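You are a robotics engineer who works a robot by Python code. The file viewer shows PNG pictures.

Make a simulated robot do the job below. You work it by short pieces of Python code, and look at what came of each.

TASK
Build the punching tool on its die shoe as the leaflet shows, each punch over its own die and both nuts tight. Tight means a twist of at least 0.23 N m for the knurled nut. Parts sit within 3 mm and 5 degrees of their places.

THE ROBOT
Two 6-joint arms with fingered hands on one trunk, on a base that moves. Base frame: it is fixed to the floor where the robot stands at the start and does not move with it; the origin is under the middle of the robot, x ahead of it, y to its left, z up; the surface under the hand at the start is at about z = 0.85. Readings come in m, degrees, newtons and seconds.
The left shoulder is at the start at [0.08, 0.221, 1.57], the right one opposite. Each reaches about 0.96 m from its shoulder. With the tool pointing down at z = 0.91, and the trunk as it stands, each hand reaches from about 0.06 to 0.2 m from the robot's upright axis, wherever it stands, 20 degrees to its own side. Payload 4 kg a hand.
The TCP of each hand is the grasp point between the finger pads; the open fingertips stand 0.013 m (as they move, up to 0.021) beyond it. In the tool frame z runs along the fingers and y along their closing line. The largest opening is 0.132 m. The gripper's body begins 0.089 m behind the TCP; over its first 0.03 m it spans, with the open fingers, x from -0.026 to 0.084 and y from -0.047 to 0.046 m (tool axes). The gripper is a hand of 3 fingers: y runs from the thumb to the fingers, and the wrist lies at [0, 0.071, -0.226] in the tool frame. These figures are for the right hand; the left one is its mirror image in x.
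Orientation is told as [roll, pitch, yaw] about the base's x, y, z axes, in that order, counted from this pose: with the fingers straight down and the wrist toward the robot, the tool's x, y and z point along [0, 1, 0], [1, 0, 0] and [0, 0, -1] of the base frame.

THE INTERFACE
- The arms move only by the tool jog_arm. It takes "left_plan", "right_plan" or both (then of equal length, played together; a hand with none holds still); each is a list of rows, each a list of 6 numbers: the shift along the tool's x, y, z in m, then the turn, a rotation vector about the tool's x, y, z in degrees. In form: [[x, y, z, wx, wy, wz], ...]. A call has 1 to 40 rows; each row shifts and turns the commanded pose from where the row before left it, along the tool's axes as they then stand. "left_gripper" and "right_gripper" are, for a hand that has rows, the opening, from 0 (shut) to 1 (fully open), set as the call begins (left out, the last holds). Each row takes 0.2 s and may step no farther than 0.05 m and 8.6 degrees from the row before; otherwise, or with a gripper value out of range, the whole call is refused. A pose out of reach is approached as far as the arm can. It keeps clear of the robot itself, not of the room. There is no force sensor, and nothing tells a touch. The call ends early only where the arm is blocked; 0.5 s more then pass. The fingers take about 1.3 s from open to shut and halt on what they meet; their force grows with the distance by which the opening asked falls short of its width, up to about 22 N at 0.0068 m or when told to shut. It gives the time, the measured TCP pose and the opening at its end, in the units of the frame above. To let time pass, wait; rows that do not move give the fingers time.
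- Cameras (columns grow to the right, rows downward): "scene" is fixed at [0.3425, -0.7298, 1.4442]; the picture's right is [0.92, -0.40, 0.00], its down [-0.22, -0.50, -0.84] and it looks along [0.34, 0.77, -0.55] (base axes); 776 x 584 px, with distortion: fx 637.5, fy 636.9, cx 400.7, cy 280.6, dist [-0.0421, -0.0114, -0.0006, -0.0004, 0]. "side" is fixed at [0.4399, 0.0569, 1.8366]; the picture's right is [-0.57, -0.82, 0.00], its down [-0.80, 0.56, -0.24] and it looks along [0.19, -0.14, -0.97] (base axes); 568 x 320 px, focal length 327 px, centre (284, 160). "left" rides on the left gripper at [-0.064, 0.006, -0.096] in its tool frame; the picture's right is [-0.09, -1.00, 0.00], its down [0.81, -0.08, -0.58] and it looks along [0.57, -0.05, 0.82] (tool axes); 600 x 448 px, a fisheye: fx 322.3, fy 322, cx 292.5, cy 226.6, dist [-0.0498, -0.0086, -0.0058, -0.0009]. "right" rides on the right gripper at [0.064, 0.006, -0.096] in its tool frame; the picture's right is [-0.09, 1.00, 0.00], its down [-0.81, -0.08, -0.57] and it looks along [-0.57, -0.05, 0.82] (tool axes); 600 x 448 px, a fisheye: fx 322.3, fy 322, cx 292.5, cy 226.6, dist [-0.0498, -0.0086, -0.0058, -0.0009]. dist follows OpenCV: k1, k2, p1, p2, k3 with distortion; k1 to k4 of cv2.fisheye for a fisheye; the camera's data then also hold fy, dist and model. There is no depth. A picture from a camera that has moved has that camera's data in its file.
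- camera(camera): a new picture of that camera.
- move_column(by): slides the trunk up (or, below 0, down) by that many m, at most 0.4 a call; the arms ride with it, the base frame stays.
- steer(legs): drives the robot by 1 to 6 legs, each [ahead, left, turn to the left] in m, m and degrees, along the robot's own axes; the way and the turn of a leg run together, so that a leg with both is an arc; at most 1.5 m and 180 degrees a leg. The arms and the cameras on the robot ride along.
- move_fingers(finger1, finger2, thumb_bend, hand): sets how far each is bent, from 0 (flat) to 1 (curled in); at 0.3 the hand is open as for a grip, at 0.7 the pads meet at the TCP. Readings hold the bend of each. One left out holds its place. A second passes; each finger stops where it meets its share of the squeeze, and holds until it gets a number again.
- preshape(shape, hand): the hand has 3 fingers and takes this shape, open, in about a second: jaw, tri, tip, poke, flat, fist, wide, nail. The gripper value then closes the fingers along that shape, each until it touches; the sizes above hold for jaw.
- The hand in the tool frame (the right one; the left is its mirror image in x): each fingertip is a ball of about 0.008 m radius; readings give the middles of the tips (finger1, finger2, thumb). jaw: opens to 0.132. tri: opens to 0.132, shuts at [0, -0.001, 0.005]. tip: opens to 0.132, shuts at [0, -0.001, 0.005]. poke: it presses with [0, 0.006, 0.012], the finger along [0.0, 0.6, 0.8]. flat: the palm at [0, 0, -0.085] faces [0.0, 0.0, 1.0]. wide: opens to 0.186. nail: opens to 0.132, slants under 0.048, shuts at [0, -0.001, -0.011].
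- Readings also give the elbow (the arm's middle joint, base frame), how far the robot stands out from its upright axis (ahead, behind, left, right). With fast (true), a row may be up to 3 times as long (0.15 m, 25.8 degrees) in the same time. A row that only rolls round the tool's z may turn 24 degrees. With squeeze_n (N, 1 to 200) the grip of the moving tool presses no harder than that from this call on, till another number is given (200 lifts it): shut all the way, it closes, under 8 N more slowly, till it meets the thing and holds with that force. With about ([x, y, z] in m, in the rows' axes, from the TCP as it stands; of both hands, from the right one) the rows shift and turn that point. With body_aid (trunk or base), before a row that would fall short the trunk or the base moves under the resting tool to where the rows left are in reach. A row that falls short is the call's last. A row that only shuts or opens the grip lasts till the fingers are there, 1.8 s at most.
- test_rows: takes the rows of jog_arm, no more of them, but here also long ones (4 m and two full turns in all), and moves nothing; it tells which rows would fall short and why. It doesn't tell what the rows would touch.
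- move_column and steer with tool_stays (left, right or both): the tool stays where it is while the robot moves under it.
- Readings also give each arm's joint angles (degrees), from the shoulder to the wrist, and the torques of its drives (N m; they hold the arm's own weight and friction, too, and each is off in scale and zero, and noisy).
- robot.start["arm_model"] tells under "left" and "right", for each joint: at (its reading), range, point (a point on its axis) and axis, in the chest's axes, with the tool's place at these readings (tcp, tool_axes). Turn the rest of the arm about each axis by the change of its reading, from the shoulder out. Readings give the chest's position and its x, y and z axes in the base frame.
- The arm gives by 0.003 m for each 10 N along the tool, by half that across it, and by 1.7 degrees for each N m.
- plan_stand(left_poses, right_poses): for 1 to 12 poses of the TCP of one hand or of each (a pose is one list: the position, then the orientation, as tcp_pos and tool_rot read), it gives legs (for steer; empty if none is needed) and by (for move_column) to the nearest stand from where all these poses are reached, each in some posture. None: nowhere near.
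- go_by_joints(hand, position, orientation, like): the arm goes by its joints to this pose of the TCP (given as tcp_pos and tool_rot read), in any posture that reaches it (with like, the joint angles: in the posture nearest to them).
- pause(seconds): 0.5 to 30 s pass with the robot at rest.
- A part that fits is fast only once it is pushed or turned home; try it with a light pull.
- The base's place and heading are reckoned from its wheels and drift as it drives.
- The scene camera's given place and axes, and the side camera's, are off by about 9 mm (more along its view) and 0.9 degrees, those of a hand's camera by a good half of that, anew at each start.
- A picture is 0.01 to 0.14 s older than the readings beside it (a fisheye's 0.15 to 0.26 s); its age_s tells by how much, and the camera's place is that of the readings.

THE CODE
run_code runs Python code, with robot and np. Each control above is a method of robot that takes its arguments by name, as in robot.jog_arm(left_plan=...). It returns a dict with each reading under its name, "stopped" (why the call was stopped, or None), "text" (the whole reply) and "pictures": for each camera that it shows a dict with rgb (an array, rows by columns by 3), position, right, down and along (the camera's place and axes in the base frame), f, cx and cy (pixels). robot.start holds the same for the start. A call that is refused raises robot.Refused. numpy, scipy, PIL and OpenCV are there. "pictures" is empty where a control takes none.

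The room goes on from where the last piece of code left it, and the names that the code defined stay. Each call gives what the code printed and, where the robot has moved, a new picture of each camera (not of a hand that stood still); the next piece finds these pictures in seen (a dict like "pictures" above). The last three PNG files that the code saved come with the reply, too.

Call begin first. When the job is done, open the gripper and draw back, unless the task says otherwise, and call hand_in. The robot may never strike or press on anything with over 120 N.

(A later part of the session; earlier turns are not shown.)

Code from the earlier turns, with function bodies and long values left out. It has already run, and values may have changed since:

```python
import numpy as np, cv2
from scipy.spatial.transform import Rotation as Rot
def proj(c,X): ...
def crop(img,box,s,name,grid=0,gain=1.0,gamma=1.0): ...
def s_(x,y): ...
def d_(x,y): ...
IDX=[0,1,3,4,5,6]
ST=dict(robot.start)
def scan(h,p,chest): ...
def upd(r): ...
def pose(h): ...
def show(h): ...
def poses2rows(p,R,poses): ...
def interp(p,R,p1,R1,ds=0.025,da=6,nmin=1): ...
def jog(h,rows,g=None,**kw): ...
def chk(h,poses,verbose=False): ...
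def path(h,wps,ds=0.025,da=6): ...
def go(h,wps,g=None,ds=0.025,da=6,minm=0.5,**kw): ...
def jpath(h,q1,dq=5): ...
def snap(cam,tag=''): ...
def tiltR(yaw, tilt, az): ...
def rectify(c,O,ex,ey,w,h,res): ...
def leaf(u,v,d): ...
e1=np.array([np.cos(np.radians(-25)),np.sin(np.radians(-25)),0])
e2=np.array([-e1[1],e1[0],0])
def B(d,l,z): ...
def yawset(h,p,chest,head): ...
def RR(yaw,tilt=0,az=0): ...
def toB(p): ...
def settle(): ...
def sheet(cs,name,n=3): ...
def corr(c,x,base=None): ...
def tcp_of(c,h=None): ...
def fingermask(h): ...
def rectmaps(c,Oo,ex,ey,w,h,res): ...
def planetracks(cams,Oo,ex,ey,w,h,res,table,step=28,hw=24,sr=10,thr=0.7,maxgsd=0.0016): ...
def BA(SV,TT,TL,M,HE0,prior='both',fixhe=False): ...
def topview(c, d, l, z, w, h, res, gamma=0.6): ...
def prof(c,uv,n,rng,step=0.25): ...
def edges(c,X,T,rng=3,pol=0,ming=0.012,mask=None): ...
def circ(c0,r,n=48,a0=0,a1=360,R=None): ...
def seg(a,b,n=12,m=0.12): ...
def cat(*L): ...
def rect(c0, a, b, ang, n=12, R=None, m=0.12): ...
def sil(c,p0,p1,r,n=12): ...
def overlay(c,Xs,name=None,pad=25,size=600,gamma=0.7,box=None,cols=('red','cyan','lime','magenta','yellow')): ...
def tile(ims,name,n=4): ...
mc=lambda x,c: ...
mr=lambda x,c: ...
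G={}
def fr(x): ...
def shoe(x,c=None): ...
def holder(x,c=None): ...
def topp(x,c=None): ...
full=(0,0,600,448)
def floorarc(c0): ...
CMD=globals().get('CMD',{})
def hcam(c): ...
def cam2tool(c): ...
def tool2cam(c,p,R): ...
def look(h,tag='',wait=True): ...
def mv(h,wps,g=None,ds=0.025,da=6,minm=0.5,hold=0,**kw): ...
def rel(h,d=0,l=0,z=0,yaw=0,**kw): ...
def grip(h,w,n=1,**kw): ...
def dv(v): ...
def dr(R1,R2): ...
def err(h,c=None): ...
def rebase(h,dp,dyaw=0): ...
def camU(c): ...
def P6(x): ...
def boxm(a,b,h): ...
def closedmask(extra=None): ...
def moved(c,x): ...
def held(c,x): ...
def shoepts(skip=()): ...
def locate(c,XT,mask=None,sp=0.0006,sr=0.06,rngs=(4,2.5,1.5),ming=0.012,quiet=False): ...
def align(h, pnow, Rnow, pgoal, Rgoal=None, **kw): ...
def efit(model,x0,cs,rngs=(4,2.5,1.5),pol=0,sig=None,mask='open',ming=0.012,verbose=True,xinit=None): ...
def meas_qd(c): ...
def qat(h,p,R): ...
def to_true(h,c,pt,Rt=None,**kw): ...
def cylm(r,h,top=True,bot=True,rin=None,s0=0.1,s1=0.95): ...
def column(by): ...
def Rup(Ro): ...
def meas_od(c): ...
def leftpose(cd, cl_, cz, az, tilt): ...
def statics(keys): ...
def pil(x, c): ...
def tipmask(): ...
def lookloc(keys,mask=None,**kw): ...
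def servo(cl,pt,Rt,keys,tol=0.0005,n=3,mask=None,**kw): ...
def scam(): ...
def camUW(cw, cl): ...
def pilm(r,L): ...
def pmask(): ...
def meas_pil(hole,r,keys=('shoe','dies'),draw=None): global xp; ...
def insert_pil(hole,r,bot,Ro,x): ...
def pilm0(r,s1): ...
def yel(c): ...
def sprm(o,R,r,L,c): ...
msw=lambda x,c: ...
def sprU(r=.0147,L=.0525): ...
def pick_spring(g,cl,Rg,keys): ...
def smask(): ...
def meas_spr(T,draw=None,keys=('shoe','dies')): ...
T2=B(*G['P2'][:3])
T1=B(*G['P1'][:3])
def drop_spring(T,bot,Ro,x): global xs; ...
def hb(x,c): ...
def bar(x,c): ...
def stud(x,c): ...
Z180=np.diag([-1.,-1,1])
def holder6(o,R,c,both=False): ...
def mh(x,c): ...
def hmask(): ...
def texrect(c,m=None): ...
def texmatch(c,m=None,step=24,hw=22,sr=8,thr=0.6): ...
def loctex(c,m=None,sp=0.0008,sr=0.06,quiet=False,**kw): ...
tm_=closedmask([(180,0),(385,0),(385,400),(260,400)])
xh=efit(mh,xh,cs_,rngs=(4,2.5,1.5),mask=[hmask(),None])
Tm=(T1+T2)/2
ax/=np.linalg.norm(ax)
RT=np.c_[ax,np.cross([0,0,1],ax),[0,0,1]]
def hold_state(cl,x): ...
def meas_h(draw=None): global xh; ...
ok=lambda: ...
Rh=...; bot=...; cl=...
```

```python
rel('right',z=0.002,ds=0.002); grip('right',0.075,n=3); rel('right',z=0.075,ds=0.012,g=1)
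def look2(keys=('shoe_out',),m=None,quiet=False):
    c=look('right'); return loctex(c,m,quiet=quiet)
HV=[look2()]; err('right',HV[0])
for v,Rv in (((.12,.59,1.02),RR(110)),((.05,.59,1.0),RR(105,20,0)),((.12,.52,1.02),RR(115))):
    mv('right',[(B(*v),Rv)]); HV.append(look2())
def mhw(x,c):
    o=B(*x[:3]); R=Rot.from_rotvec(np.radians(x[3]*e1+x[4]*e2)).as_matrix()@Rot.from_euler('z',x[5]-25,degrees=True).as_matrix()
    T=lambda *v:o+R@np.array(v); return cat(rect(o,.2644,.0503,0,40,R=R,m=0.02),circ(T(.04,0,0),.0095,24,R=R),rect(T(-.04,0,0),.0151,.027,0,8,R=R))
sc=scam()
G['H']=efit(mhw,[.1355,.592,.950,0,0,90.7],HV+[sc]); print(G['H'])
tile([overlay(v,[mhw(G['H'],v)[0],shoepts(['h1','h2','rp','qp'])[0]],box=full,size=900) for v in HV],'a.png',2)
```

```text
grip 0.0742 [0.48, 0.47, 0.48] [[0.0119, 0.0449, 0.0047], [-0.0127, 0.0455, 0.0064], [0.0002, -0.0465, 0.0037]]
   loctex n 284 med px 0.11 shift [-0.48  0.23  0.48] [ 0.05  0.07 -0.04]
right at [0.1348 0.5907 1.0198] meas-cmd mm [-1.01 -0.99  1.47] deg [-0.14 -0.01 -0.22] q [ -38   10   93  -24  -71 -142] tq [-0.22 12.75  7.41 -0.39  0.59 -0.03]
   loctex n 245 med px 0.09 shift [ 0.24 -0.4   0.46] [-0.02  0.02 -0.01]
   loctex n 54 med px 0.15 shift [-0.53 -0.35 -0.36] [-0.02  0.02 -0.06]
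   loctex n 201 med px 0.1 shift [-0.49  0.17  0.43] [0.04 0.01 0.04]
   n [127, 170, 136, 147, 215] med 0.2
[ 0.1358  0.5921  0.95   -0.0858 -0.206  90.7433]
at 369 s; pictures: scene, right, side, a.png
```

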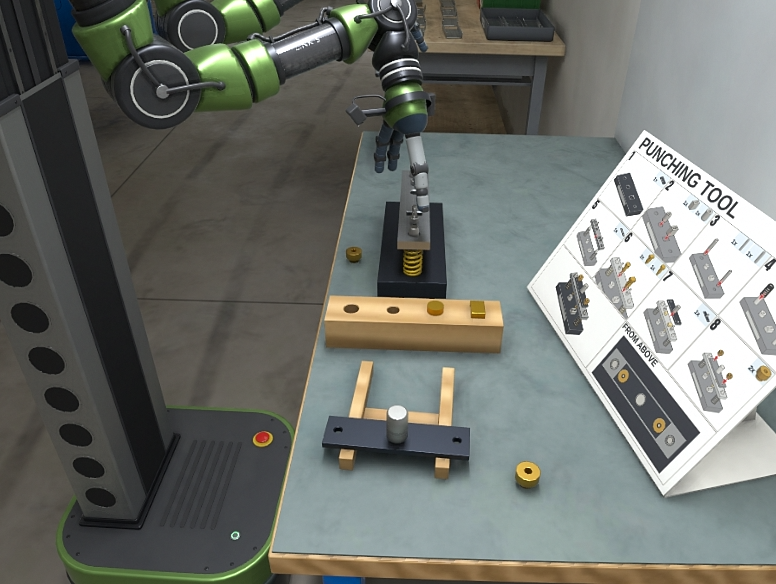

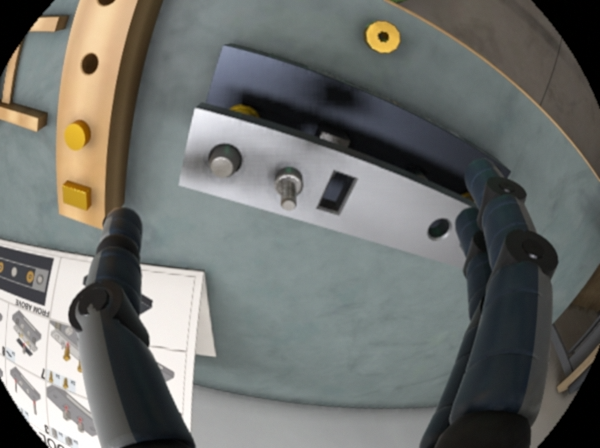

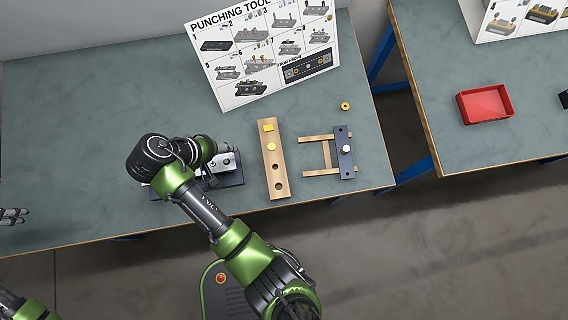

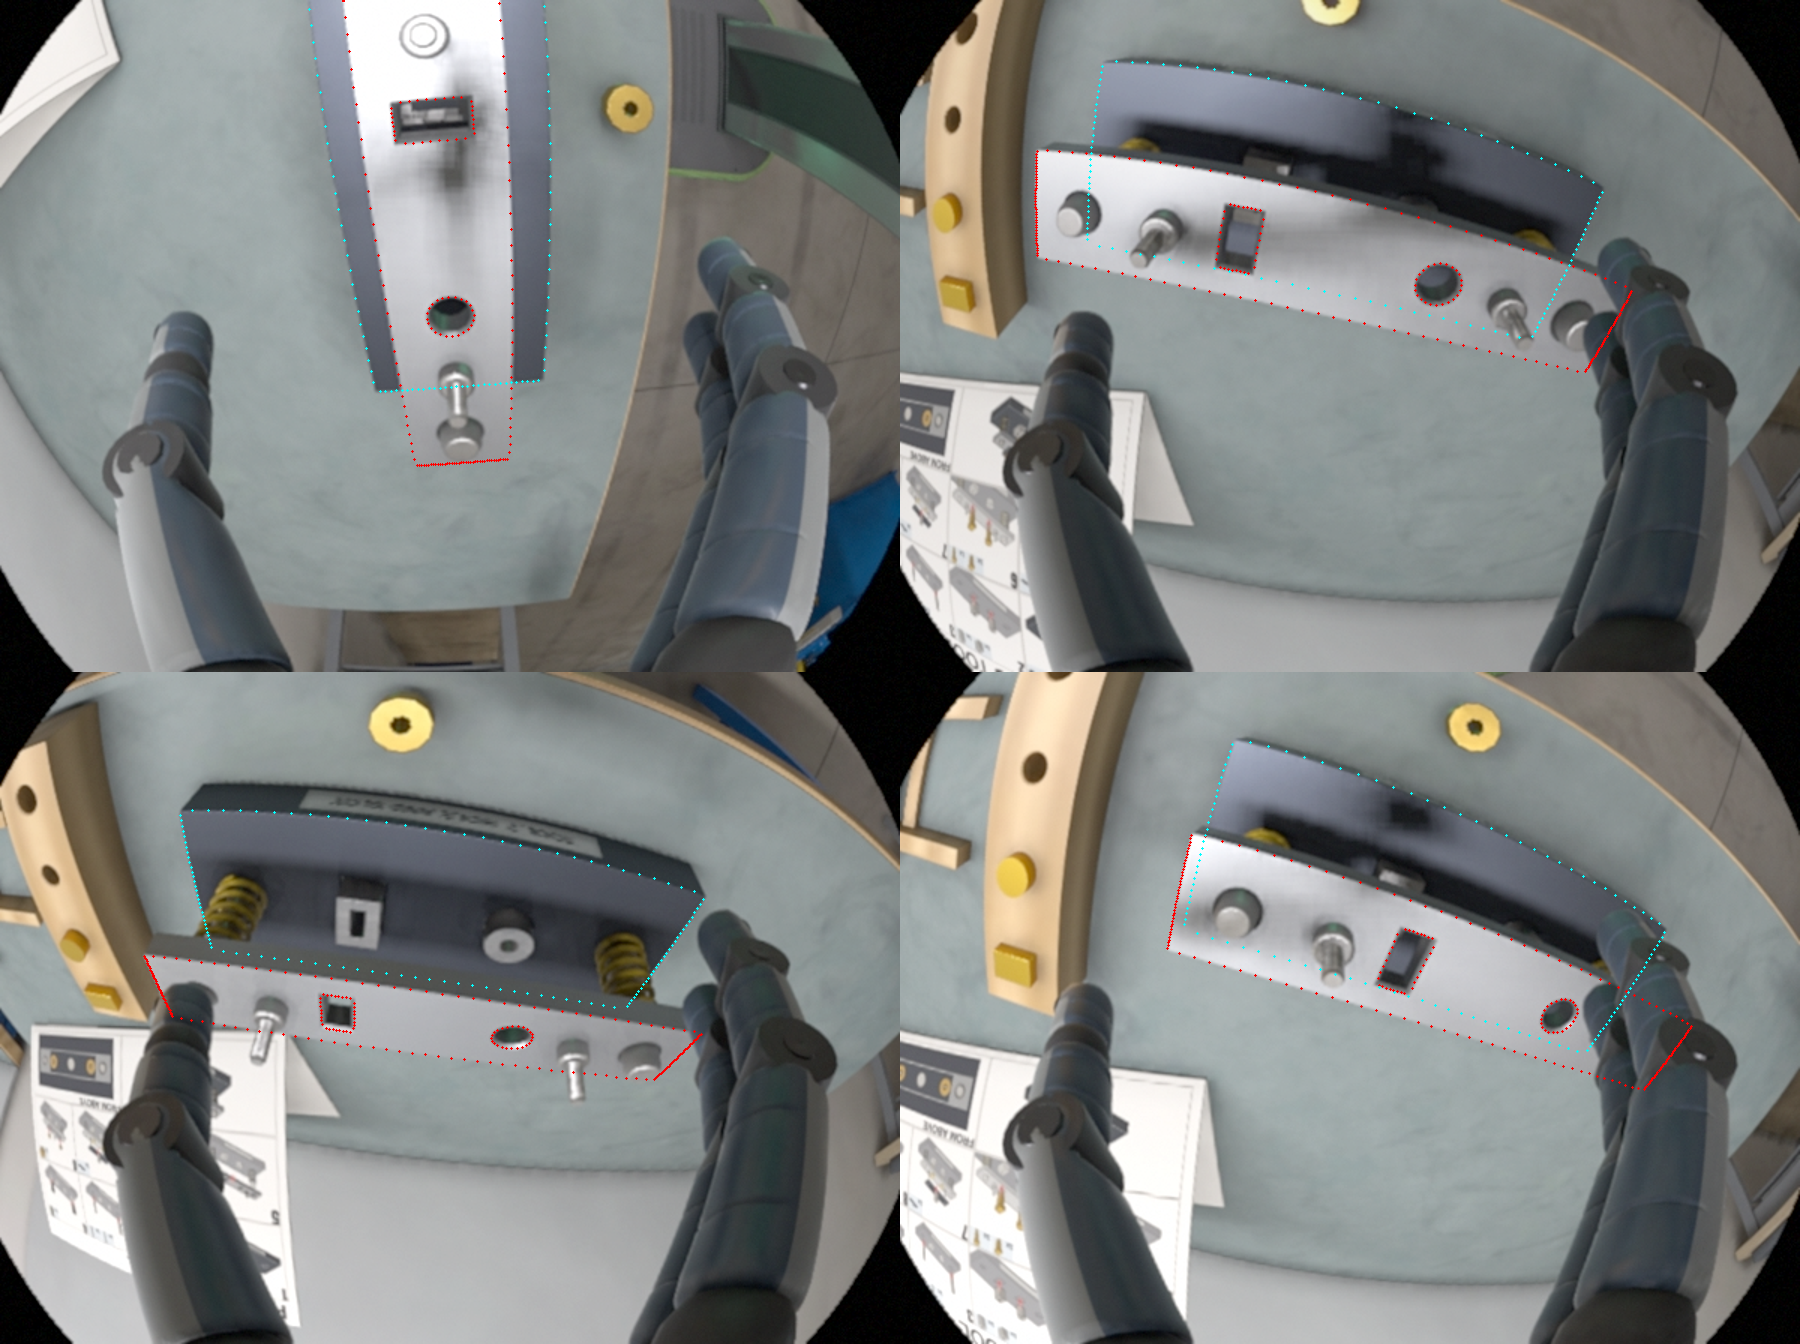

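```python
Hc=B(*G['H'][:3]); HRr=Rot.from_rotvec(np.radians(G['H'][3]*e1+G['H'][4]*e2)).as_matrix()@Rot.from_euler('z',G['H'][5]-25,degrees=True).as_matrix()
_st=statics
def statics(keys):
    L=[_st([k]) for k in keys if k in('shoe','holder','block','top','dies')]
    if 'H' in keys: L.append(mhw(G['H'],None))
    if 'out' in keys: L.append(shoepts(['h1','h2','rp','qp']))
    if 'pq' in keys: L.append(mr(G['pq'],0))
    if 'bh' in keys: L+=[circ(B(*G['pil1'][:2],.8995),.0094,20),circ(B(*G['pil2'][:2],.8995),.0114,20)]
    return cat(*L)
def rollx(R,deg): return R@Rot.from_euler('x',deg,degrees=True).as_matrix()
Rg=rollx(RR(91),-1.5); print([ (Rg@np.array(f))[2] for f in ([0,.02,.005],[0,-.02,.004])])
PR=B(*G['pr'][:3])
mv('right',[(B(.15,.45,1.03),RR(110)),(PR+[0,0,.08],Rg),(PR+[0,0,.03]-0.002*Rg[:,1],Rg,0.015)],g=0.036/0.132,ds=0.03)
cl=lookloc(['block','pq','bh','top','H']); err('right',cl)
x=efit(mc,G['pr'],[cl],mask=tipmask(),sig=(1,1,1e-5,1)); print(x,G['pr'])
overlay(cl,[mc(x,0)[0],statics(['block','pq','bh','H'])[0]],'a.png',box=(150,0,450,330),size=900)
```

```text
[np.float64(-0.004474747658720323), np.float64(-0.0045221682660596925)]
   locate n 233 med px 0.2 shift [-0.04 -0.11  0.01] [-0.04  0.05  0.03]
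right at [0.1708 0.3483 0.9389] meas-cmd mm [-1.31 -1.1  -0.66] deg [ 0.02 -0.16 -0.34] q [-12  14  75 -38 -96 -80] tq [-0.5  14.15  7.27 -0.59 -0.05 -0.12]
   n [48] med 0.12
[0.1722 0.3514 0.9096 0.012 ] [0.1721 0.3514 0.9096 0.0121]
at 372 s; pictures: scene, right, side, a.png
```

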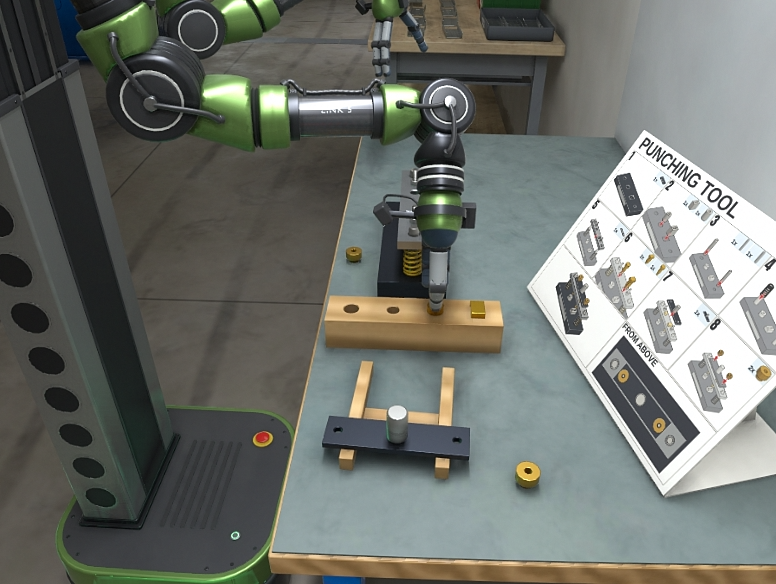

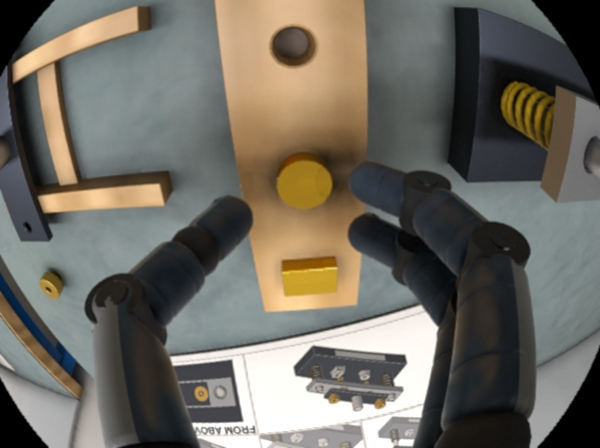

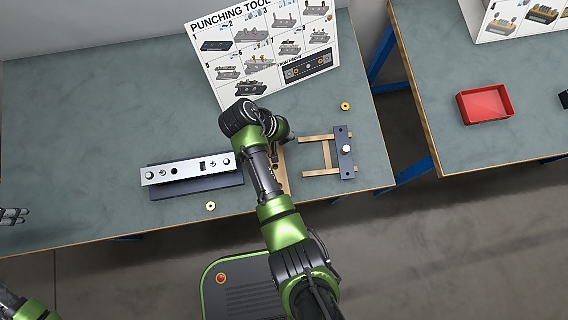

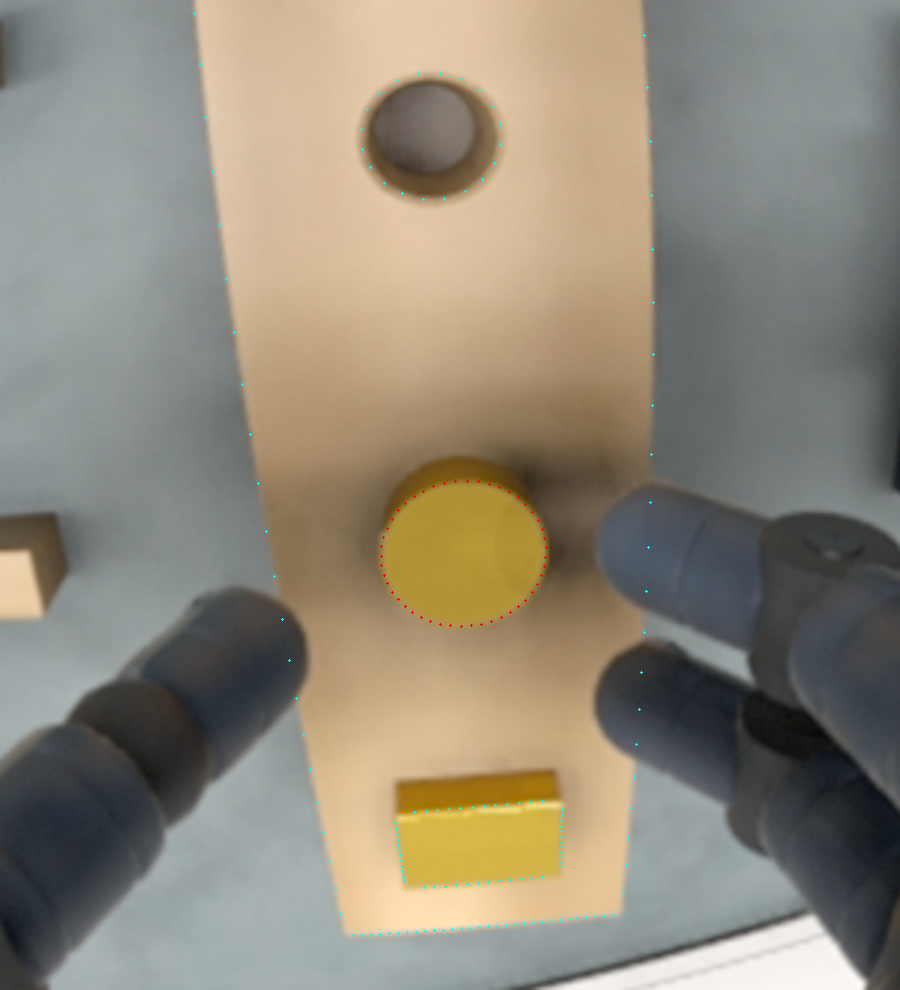

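```python
KB=['block','pq','bh','top','H']
c0=servo(cl,B(*G['pr'][:2],.9160)-0.002*Rg[:,1],Rg,KB,ds=0.008,tol=0.0006); err('right',c0)
grip('right',0.029)
def touchdown(keys,n=6,step=0.0012):
    cl=lookloc(keys,quiet=True); z0=cam2tool(cl)[0][2]; lag0=z0-CMD['right'][0][2]
    for k in range(n):
        rel('right',z=-step,hold=1); cl=lookloc(keys,quiet=True); z=cam2tool(cl)[0][2]
        print('z %.4f lag %.2f'%(z,(z-CMD['right'][0][2]-lag0)*1000),np.array(ST['right_joint torques'])[IDX],np.array(ST['right_fingertips'])[:,2])
        if z-CMD['right'][0][2]-lag0>0.0011 or z<0.9105: break
    return cl
c0=touchdown(KB); err('right',c0)
crop(c0,(220,140,380,280),6,'a.png',gamma=0.7); crop(snap('scene'),(400,270,480,330),12,'b.png',gamma=0.7)
```

```text
servo [-0.05  0.47  0.84]
right at [0.1721 0.3498 0.9168] meas-cmd mm [-1.35 -0.64  0.18] deg [-0.08 -0.18 -0.21] q [-12  15  70 -38 -92 -78] tq [-0.31 13.07  7.51 -0.58 -0.02 -0.1 ]
grip 0.028 [0.62, 0.62, 0.62] [[0.0114, 0.0219, 0.0045], [-0.0114, 0.0222, 0.0046], [-0.0006, -0.0208, 0.0025]]
z 0.9153 lag -0.26 [-0.48 14.07  6.85 -0.48  0.06 -0.22] [0.0063 0.0046 0.0039]
z 0.9149 lag 0.51 [ 0.67 11.82  6.04 -0.28 -0.2  -0.13] [0.0063 0.0046 0.0039]
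z 0.9144 lag 1.22 [ 0.08 10.84  4.94 -0.07  0.15 -0.14] [0.0063 0.0046 0.0039]
right at [0.1719 0.3497 0.9144] meas-cmd mm [-1.57 -0.84  1.39] deg [-0.32 -0.28 -0.21] q [-12  15  69 -38 -92 -78] tq [ 0.08 10.84  4.94 -0.07  0.15 -0.14]
at 378 s; pictures: scene, right, side, a.png, b.png
```

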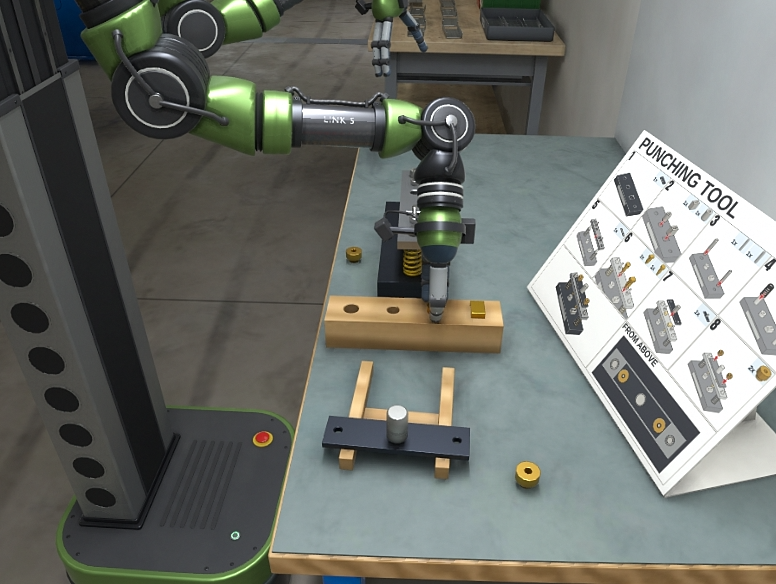

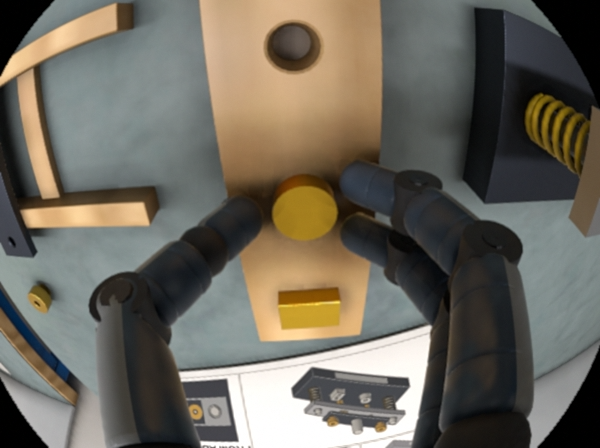

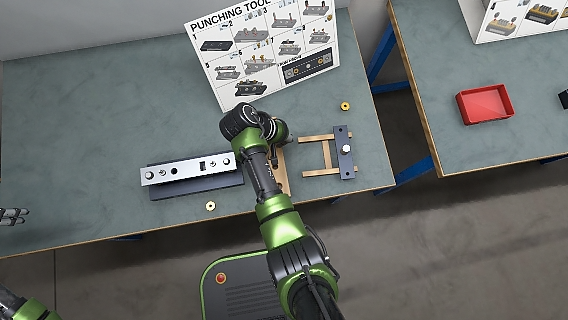

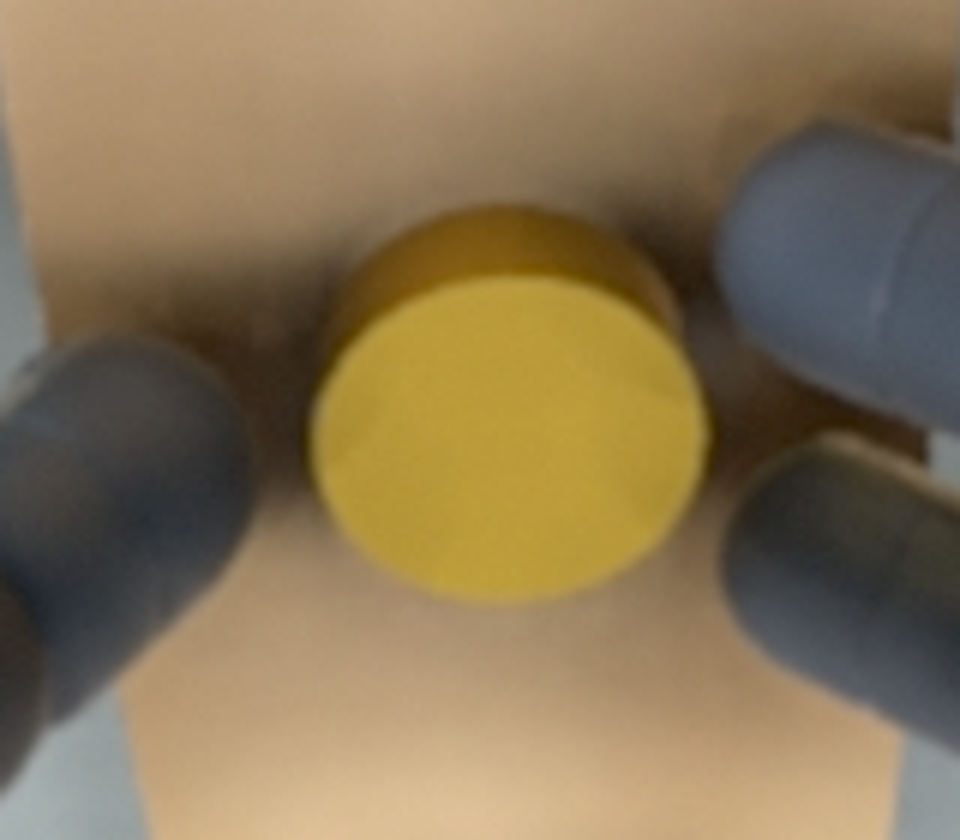

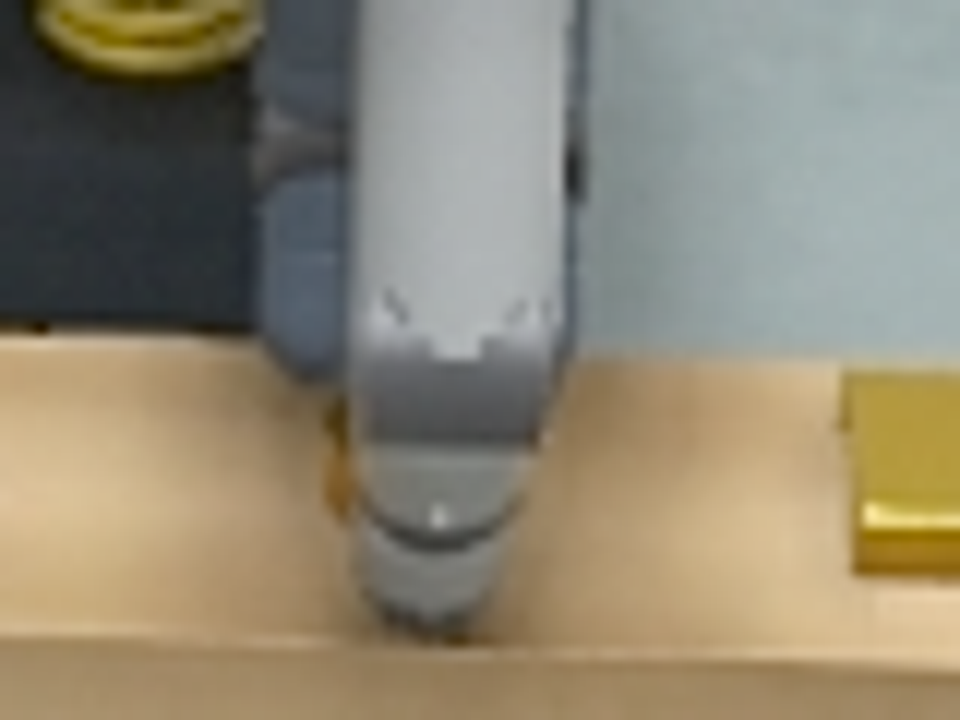

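```python
rel('right',z=0.004,ds=0.002); grip('right',0.036); rel('right',z=0.08,ds=0.015)
mv('right',[(B(.10,.25,1.06),RR(150)),(B(.10,.22,1.08),RR(150,25,-100))]); grip('right',0.024); settle(); sj=scam(); pj=pose('right')[0]; cj=look('right')
upd(robot.preshape(shape='nail',hand='right')); grip('right',0.024,n=2); settle(); sn=scam(); cn=look('right')
u=proj(sj,pj)[0]; box=(int(u[0])-60,int(u[1])-60,int(u[0])+60,int(u[1])+30)
tile([crop(s,box,8,None,gamma=0.7) for s in (sj,sn)],'a.png'); tile([crop(s,(170,140,450,300),3.5,None,gamma=0.6) for s in (cj,cn)],'b.png')
```

```text
grip 0.034 [0.59, 0.59, 0.6] [[0.0122, 0.0266, 0.006], [-0.0122, 0.0256, 0.0061], [0.0001, -0.0275, 0.0047]]
grip 0.023 [0.63, 0.63, 0.63] [[0.0118, 0.0194, 0.0058], [-0.0119, 0.0202, 0.0051], [0.0, -0.0211, 0.0049]]
grip 0.0243 [0.69, 0.68, 0.48] [[0.0121, 0.0198, -0.0108], [-0.0127, 0.02, -0.0111], [-0.0002, -0.0211, -0.0115]]
at 392 s; pictures: scene, right, side, a.png, b.png
```

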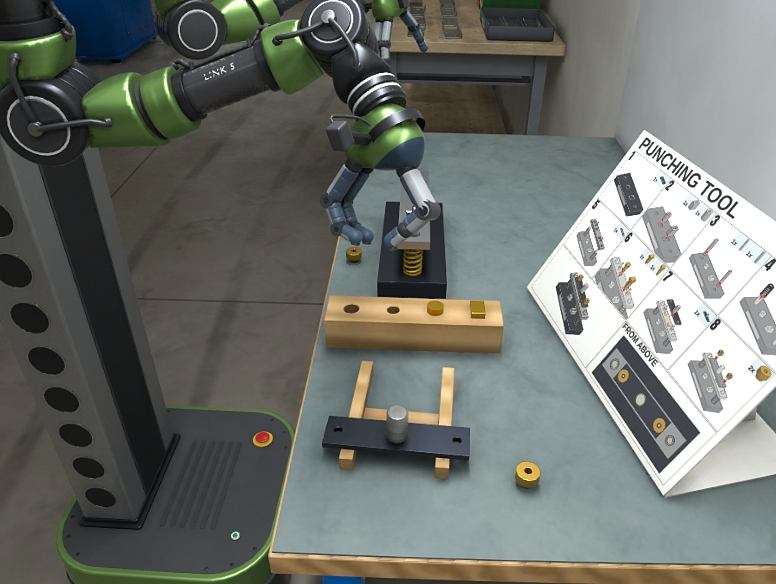

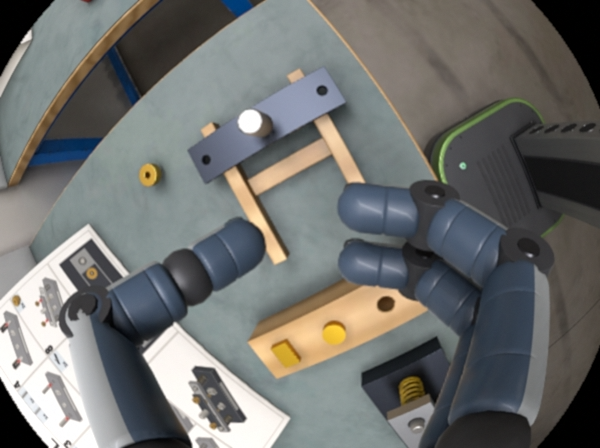

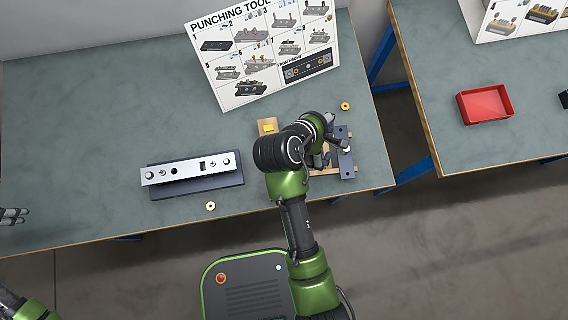

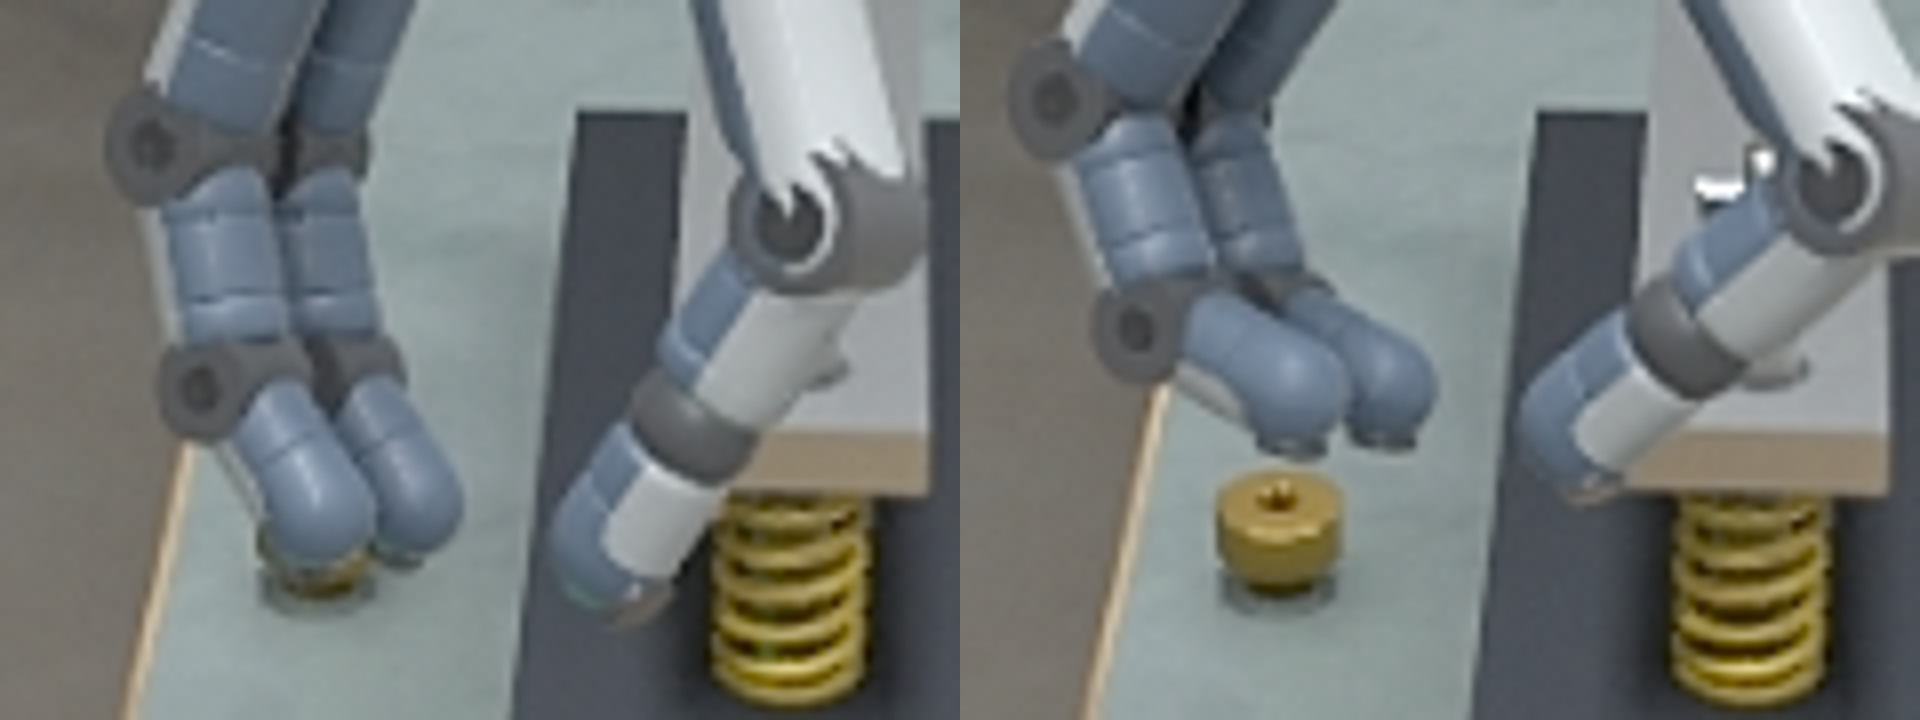

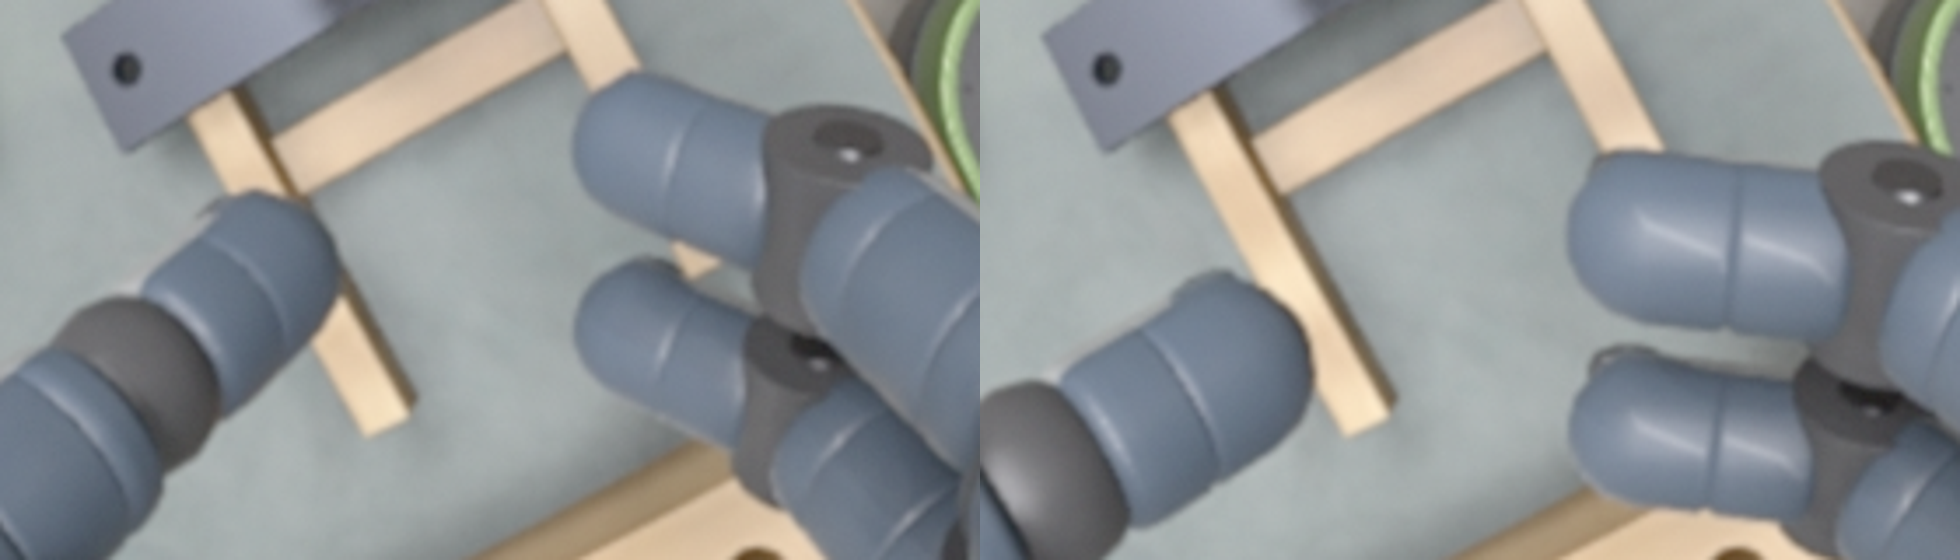

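```python
Rg=RR(91)
mv('right',[(B(.13,.28,1.04),RR(130)),(PR+[0,0,.08],Rg),(PR+[0,0,.018]-0.002*Rg[:,1],Rg,0.015)],g=0.034/0.132,ds=0.03)
def nailmask():
    m=np.ones((448,600),np.uint8)
    cv2.fillPoly(m,[np.array([(235,208),(280,215),(275,265),(170,335),(205,448),(70,448),(55,290),(150,255)]),np.array([(330,175),(440,172),(555,225),(545,448),(405,448),(440,335),(330,290)])],0); return m
cl=lookloc(KB,nailmask()); err('right',cl)
c0=servo(cl,B(*G['pr'][:2],.9015)-0.002*Rg[:,1],Rg,KB,ds=0.006,tol=0.0006,mask=nailmask()); err('right',c0)
def touchdown(keys,mask,zmin,n=7,step=0.0012):
    cl=lookloc(keys,mask,quiet=True); z0=cam2tool(cl)[0][2]; lag0=z0-CMD['right'][0][2]; t0=ST['right_joint torques'][3]
    for k in range(n):
        rel('right',z=-step,hold=1); cl=lookloc(keys,mask,quiet=True); z=cam2tool(cl)[0][2]
        print('z %.4f lag %.2f'%(z,(z-CMD['right'][0][2]-lag0)*1000),np.array(ST['right_joint torques'])[IDX],np.array(ST['right_fingertips'])[:,2])
        if (z-CMD['right'][0][2]-lag0>0.0008 and ST['right_joint torques'][3]<t0-1.0) or z<zmin: break
    return cl
c0=touchdown(KB,nailmask(),0.894); err('right',c0); print(ST['right_fingertips'])
crop(c0,(220,150,380,300),6,'a.png',gamma=0.7)
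```

```text
locate n 209 med px 0.16 shift [-0.18 -0.24  0.34] [-0.    0.03 -0.02]
right at [0.1712 0.3482 0.9261] meas-cmd mm [-0.9  -1.2  -1.57] deg [ 0.1   0.07 -0.25] q [-12  14  71 -39 -94 -78] tq [-0.65 14.16  7.7  -0.55 -0.06 -0.2 ]
  servo [-1.27 -0.53  0.88]
  servo [ 0.87  0.12 -0.79]
  servo [-1.14  0.3  -0.17]
right at [0.171  0.3497 0.9013] meas-cmd mm [-2.44 -1.32 -1.64] deg [ 0.13  0.26 -0.01] q [-13  15  66 -39 -90 -76] tq [-0.22 13.83  7.7  -0.57 -0.01 -0.17]
z 0.9003 lag 0.17 [ 0.29 14.02  6.49 -0.52 -0.05 -0.15] [-0.0116 -0.0105 -0.0116]
z 0.8995 lag 0.54 [-0.08 14.05  6.79 -0.6   0.05 -0.13] [-0.0116 -0.0105 -0.0116]
z 0.8988 lag 1.09 [-0.78 13.81  6.26 -0.29  0.18 -0.12] [-0.0116 -0.0105 -0.0116]
z 0.8986 lag 2.08 [ 0.11 12.86  5.52 -0.35  0.23 -0.12] [-0.0116 -0.0105 -0.0116]
right at [0.1711 0.3493 0.8986] meas-cmd mm [-2.32 -1.71  0.43] deg [0.01 0.15 0.11] q [-13  16  64 -39 -90 -75] tq [ 0.11 12.86  5.52 -0.35  0.23 -0.12]
[[0.0121, 0.024, -0.0116], [-0.0117, 0.0248, -0.0105], [0.0001, -0.0263, -0.0116]]
at 405 s; pictures: scene, right, side, a.png
```

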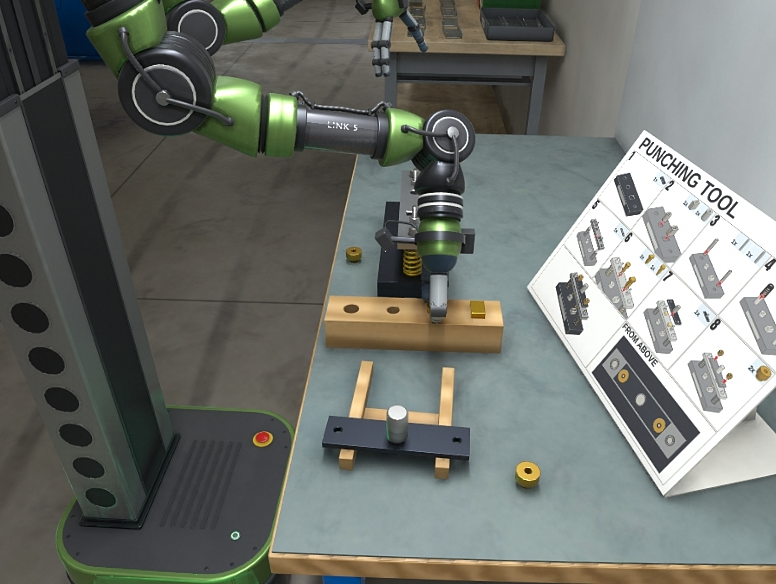

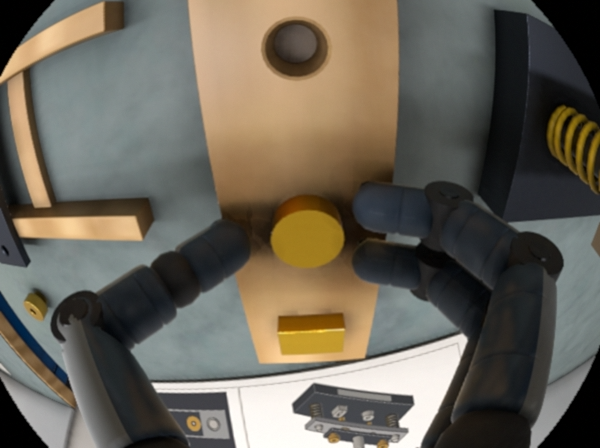

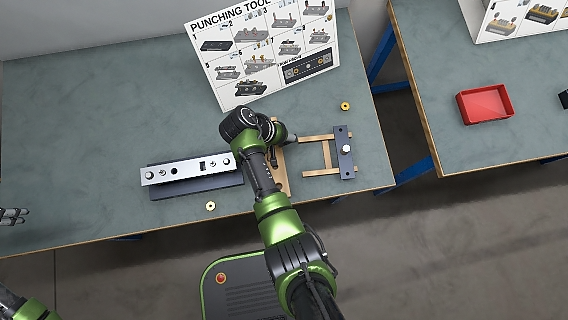

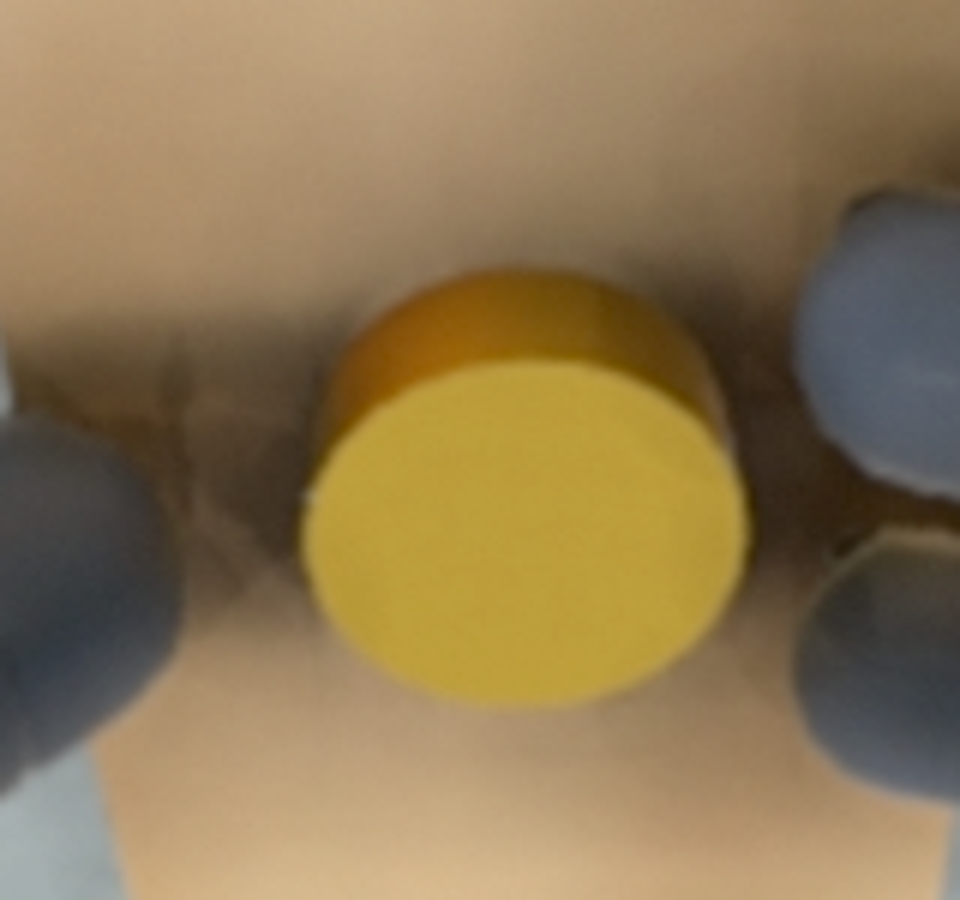

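```python
def headm(x,c):
    o,R=P6([*x[:5],0]); v=R.T@(np.array(c['position'])-o); an=np.degrees(np.arctan2(v[1],v[0]))
    return cat(circ(o,.012,40,R=R),circ(o-R[:,2]*.01,.012,12,an-45,an+53,R=R))
x0=efit(headm,[-.001,-.002,.011,0,0],[camU(c0)],mask=None,sig=(1,1,.0003,.2,.2)); print(np.round(x0[:3]*1000,2),x0[3:])
grip('right',0,squeeze_n=6,n=2); c1=lookloc(KB,nailmask()); err('right',c1)
x1=efit(headm,x0,[camU(c1)],mask=None,sig=(1,1,.001,2,2)); print(np.round(x1[:3]*1000,2),x1[3:])
rel('right',z=0.014,ds=0.004); c2=lookloc(KB,nailmask()); err('right',c2); print(ST['right_grip_width'],ST['right_fingertips'])
x2=efit(headm,x1,[camU(c2)],mask=None,sig=(1,1,.001,2,2)); print(np.round(x2[:3]*1000,2),x2[3:])
upd(robot.pause(seconds=4)); c3=lookloc(KB,nailmask())
x3=efit(headm,x1,[camU(c3)],mask=None,sig=(1,1,.001,2,2)); print(np.round(x3[:3]*1000,2),x3[3:])
tile([overlay(camU(c),headm(x,camU(c))[0],box=(230,150,380,300),size=600) for c,x in ((c1,x1),(c2,x2),(c3,x3))],'a.png',3)
```

```text
n [51] med 0.2
[-0.39 -2.13 11.25] [-0.0123  0.0572]
grip 0.0182 [0.71, 0.71, 0.49] [[0.0122, 0.0162, -0.0111], [-0.0121, 0.0164, -0.01], [-0.0003, -0.0165, -0.0121]]
   locate n 158 med px 0.2 shift [-0.68  0.1   0.59] [-0.02  0.05  0.02]
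right at [0.1726 0.3492 0.8973] meas-cmd mm [-0.8  -1.77 -0.87] deg [0.25 0.2  0.05] q [-13  16  64 -39 -90 -75] tq [ 0.18 12.4   5.33 -0.3  -0.23 -0.39]
   n [49] med 0.17
[-0.16 -1.68 11.77] [0.4159 0.4295]
   locate n 182 med px 0.19 shift [-0.18 -0.02  0.06] [-0.    0.03 -0.  ]
right at [0.1717 0.35   0.9101] meas-cmd mm [-1.7  -1.05 -2.07] deg [0.18 0.28 0.  ] q [-13  15  68 -39 -92 -77] tq [-0.05 14.65  7.1  -0.7  -0.01 -0.16]
0.0175 [[0.0124, 0.0181, -0.0106], [-0.0121, 0.0164, -0.01], [-0.0003, -0.0165, -0.0121]]
   n [49] med 0.21
[ 0.06 -2.02 11.81] [1.2271 0.2726]
   locate n 181 med px 0.19 shift [-0.15 -0.01  0.06] [-0.    0.03  0.  ]
   n [48] med 0.16
[ 0.29 -1.69 11.74] [1.3145 0.7245]
at 413 s; pictures: scene, right, side, a.png
```

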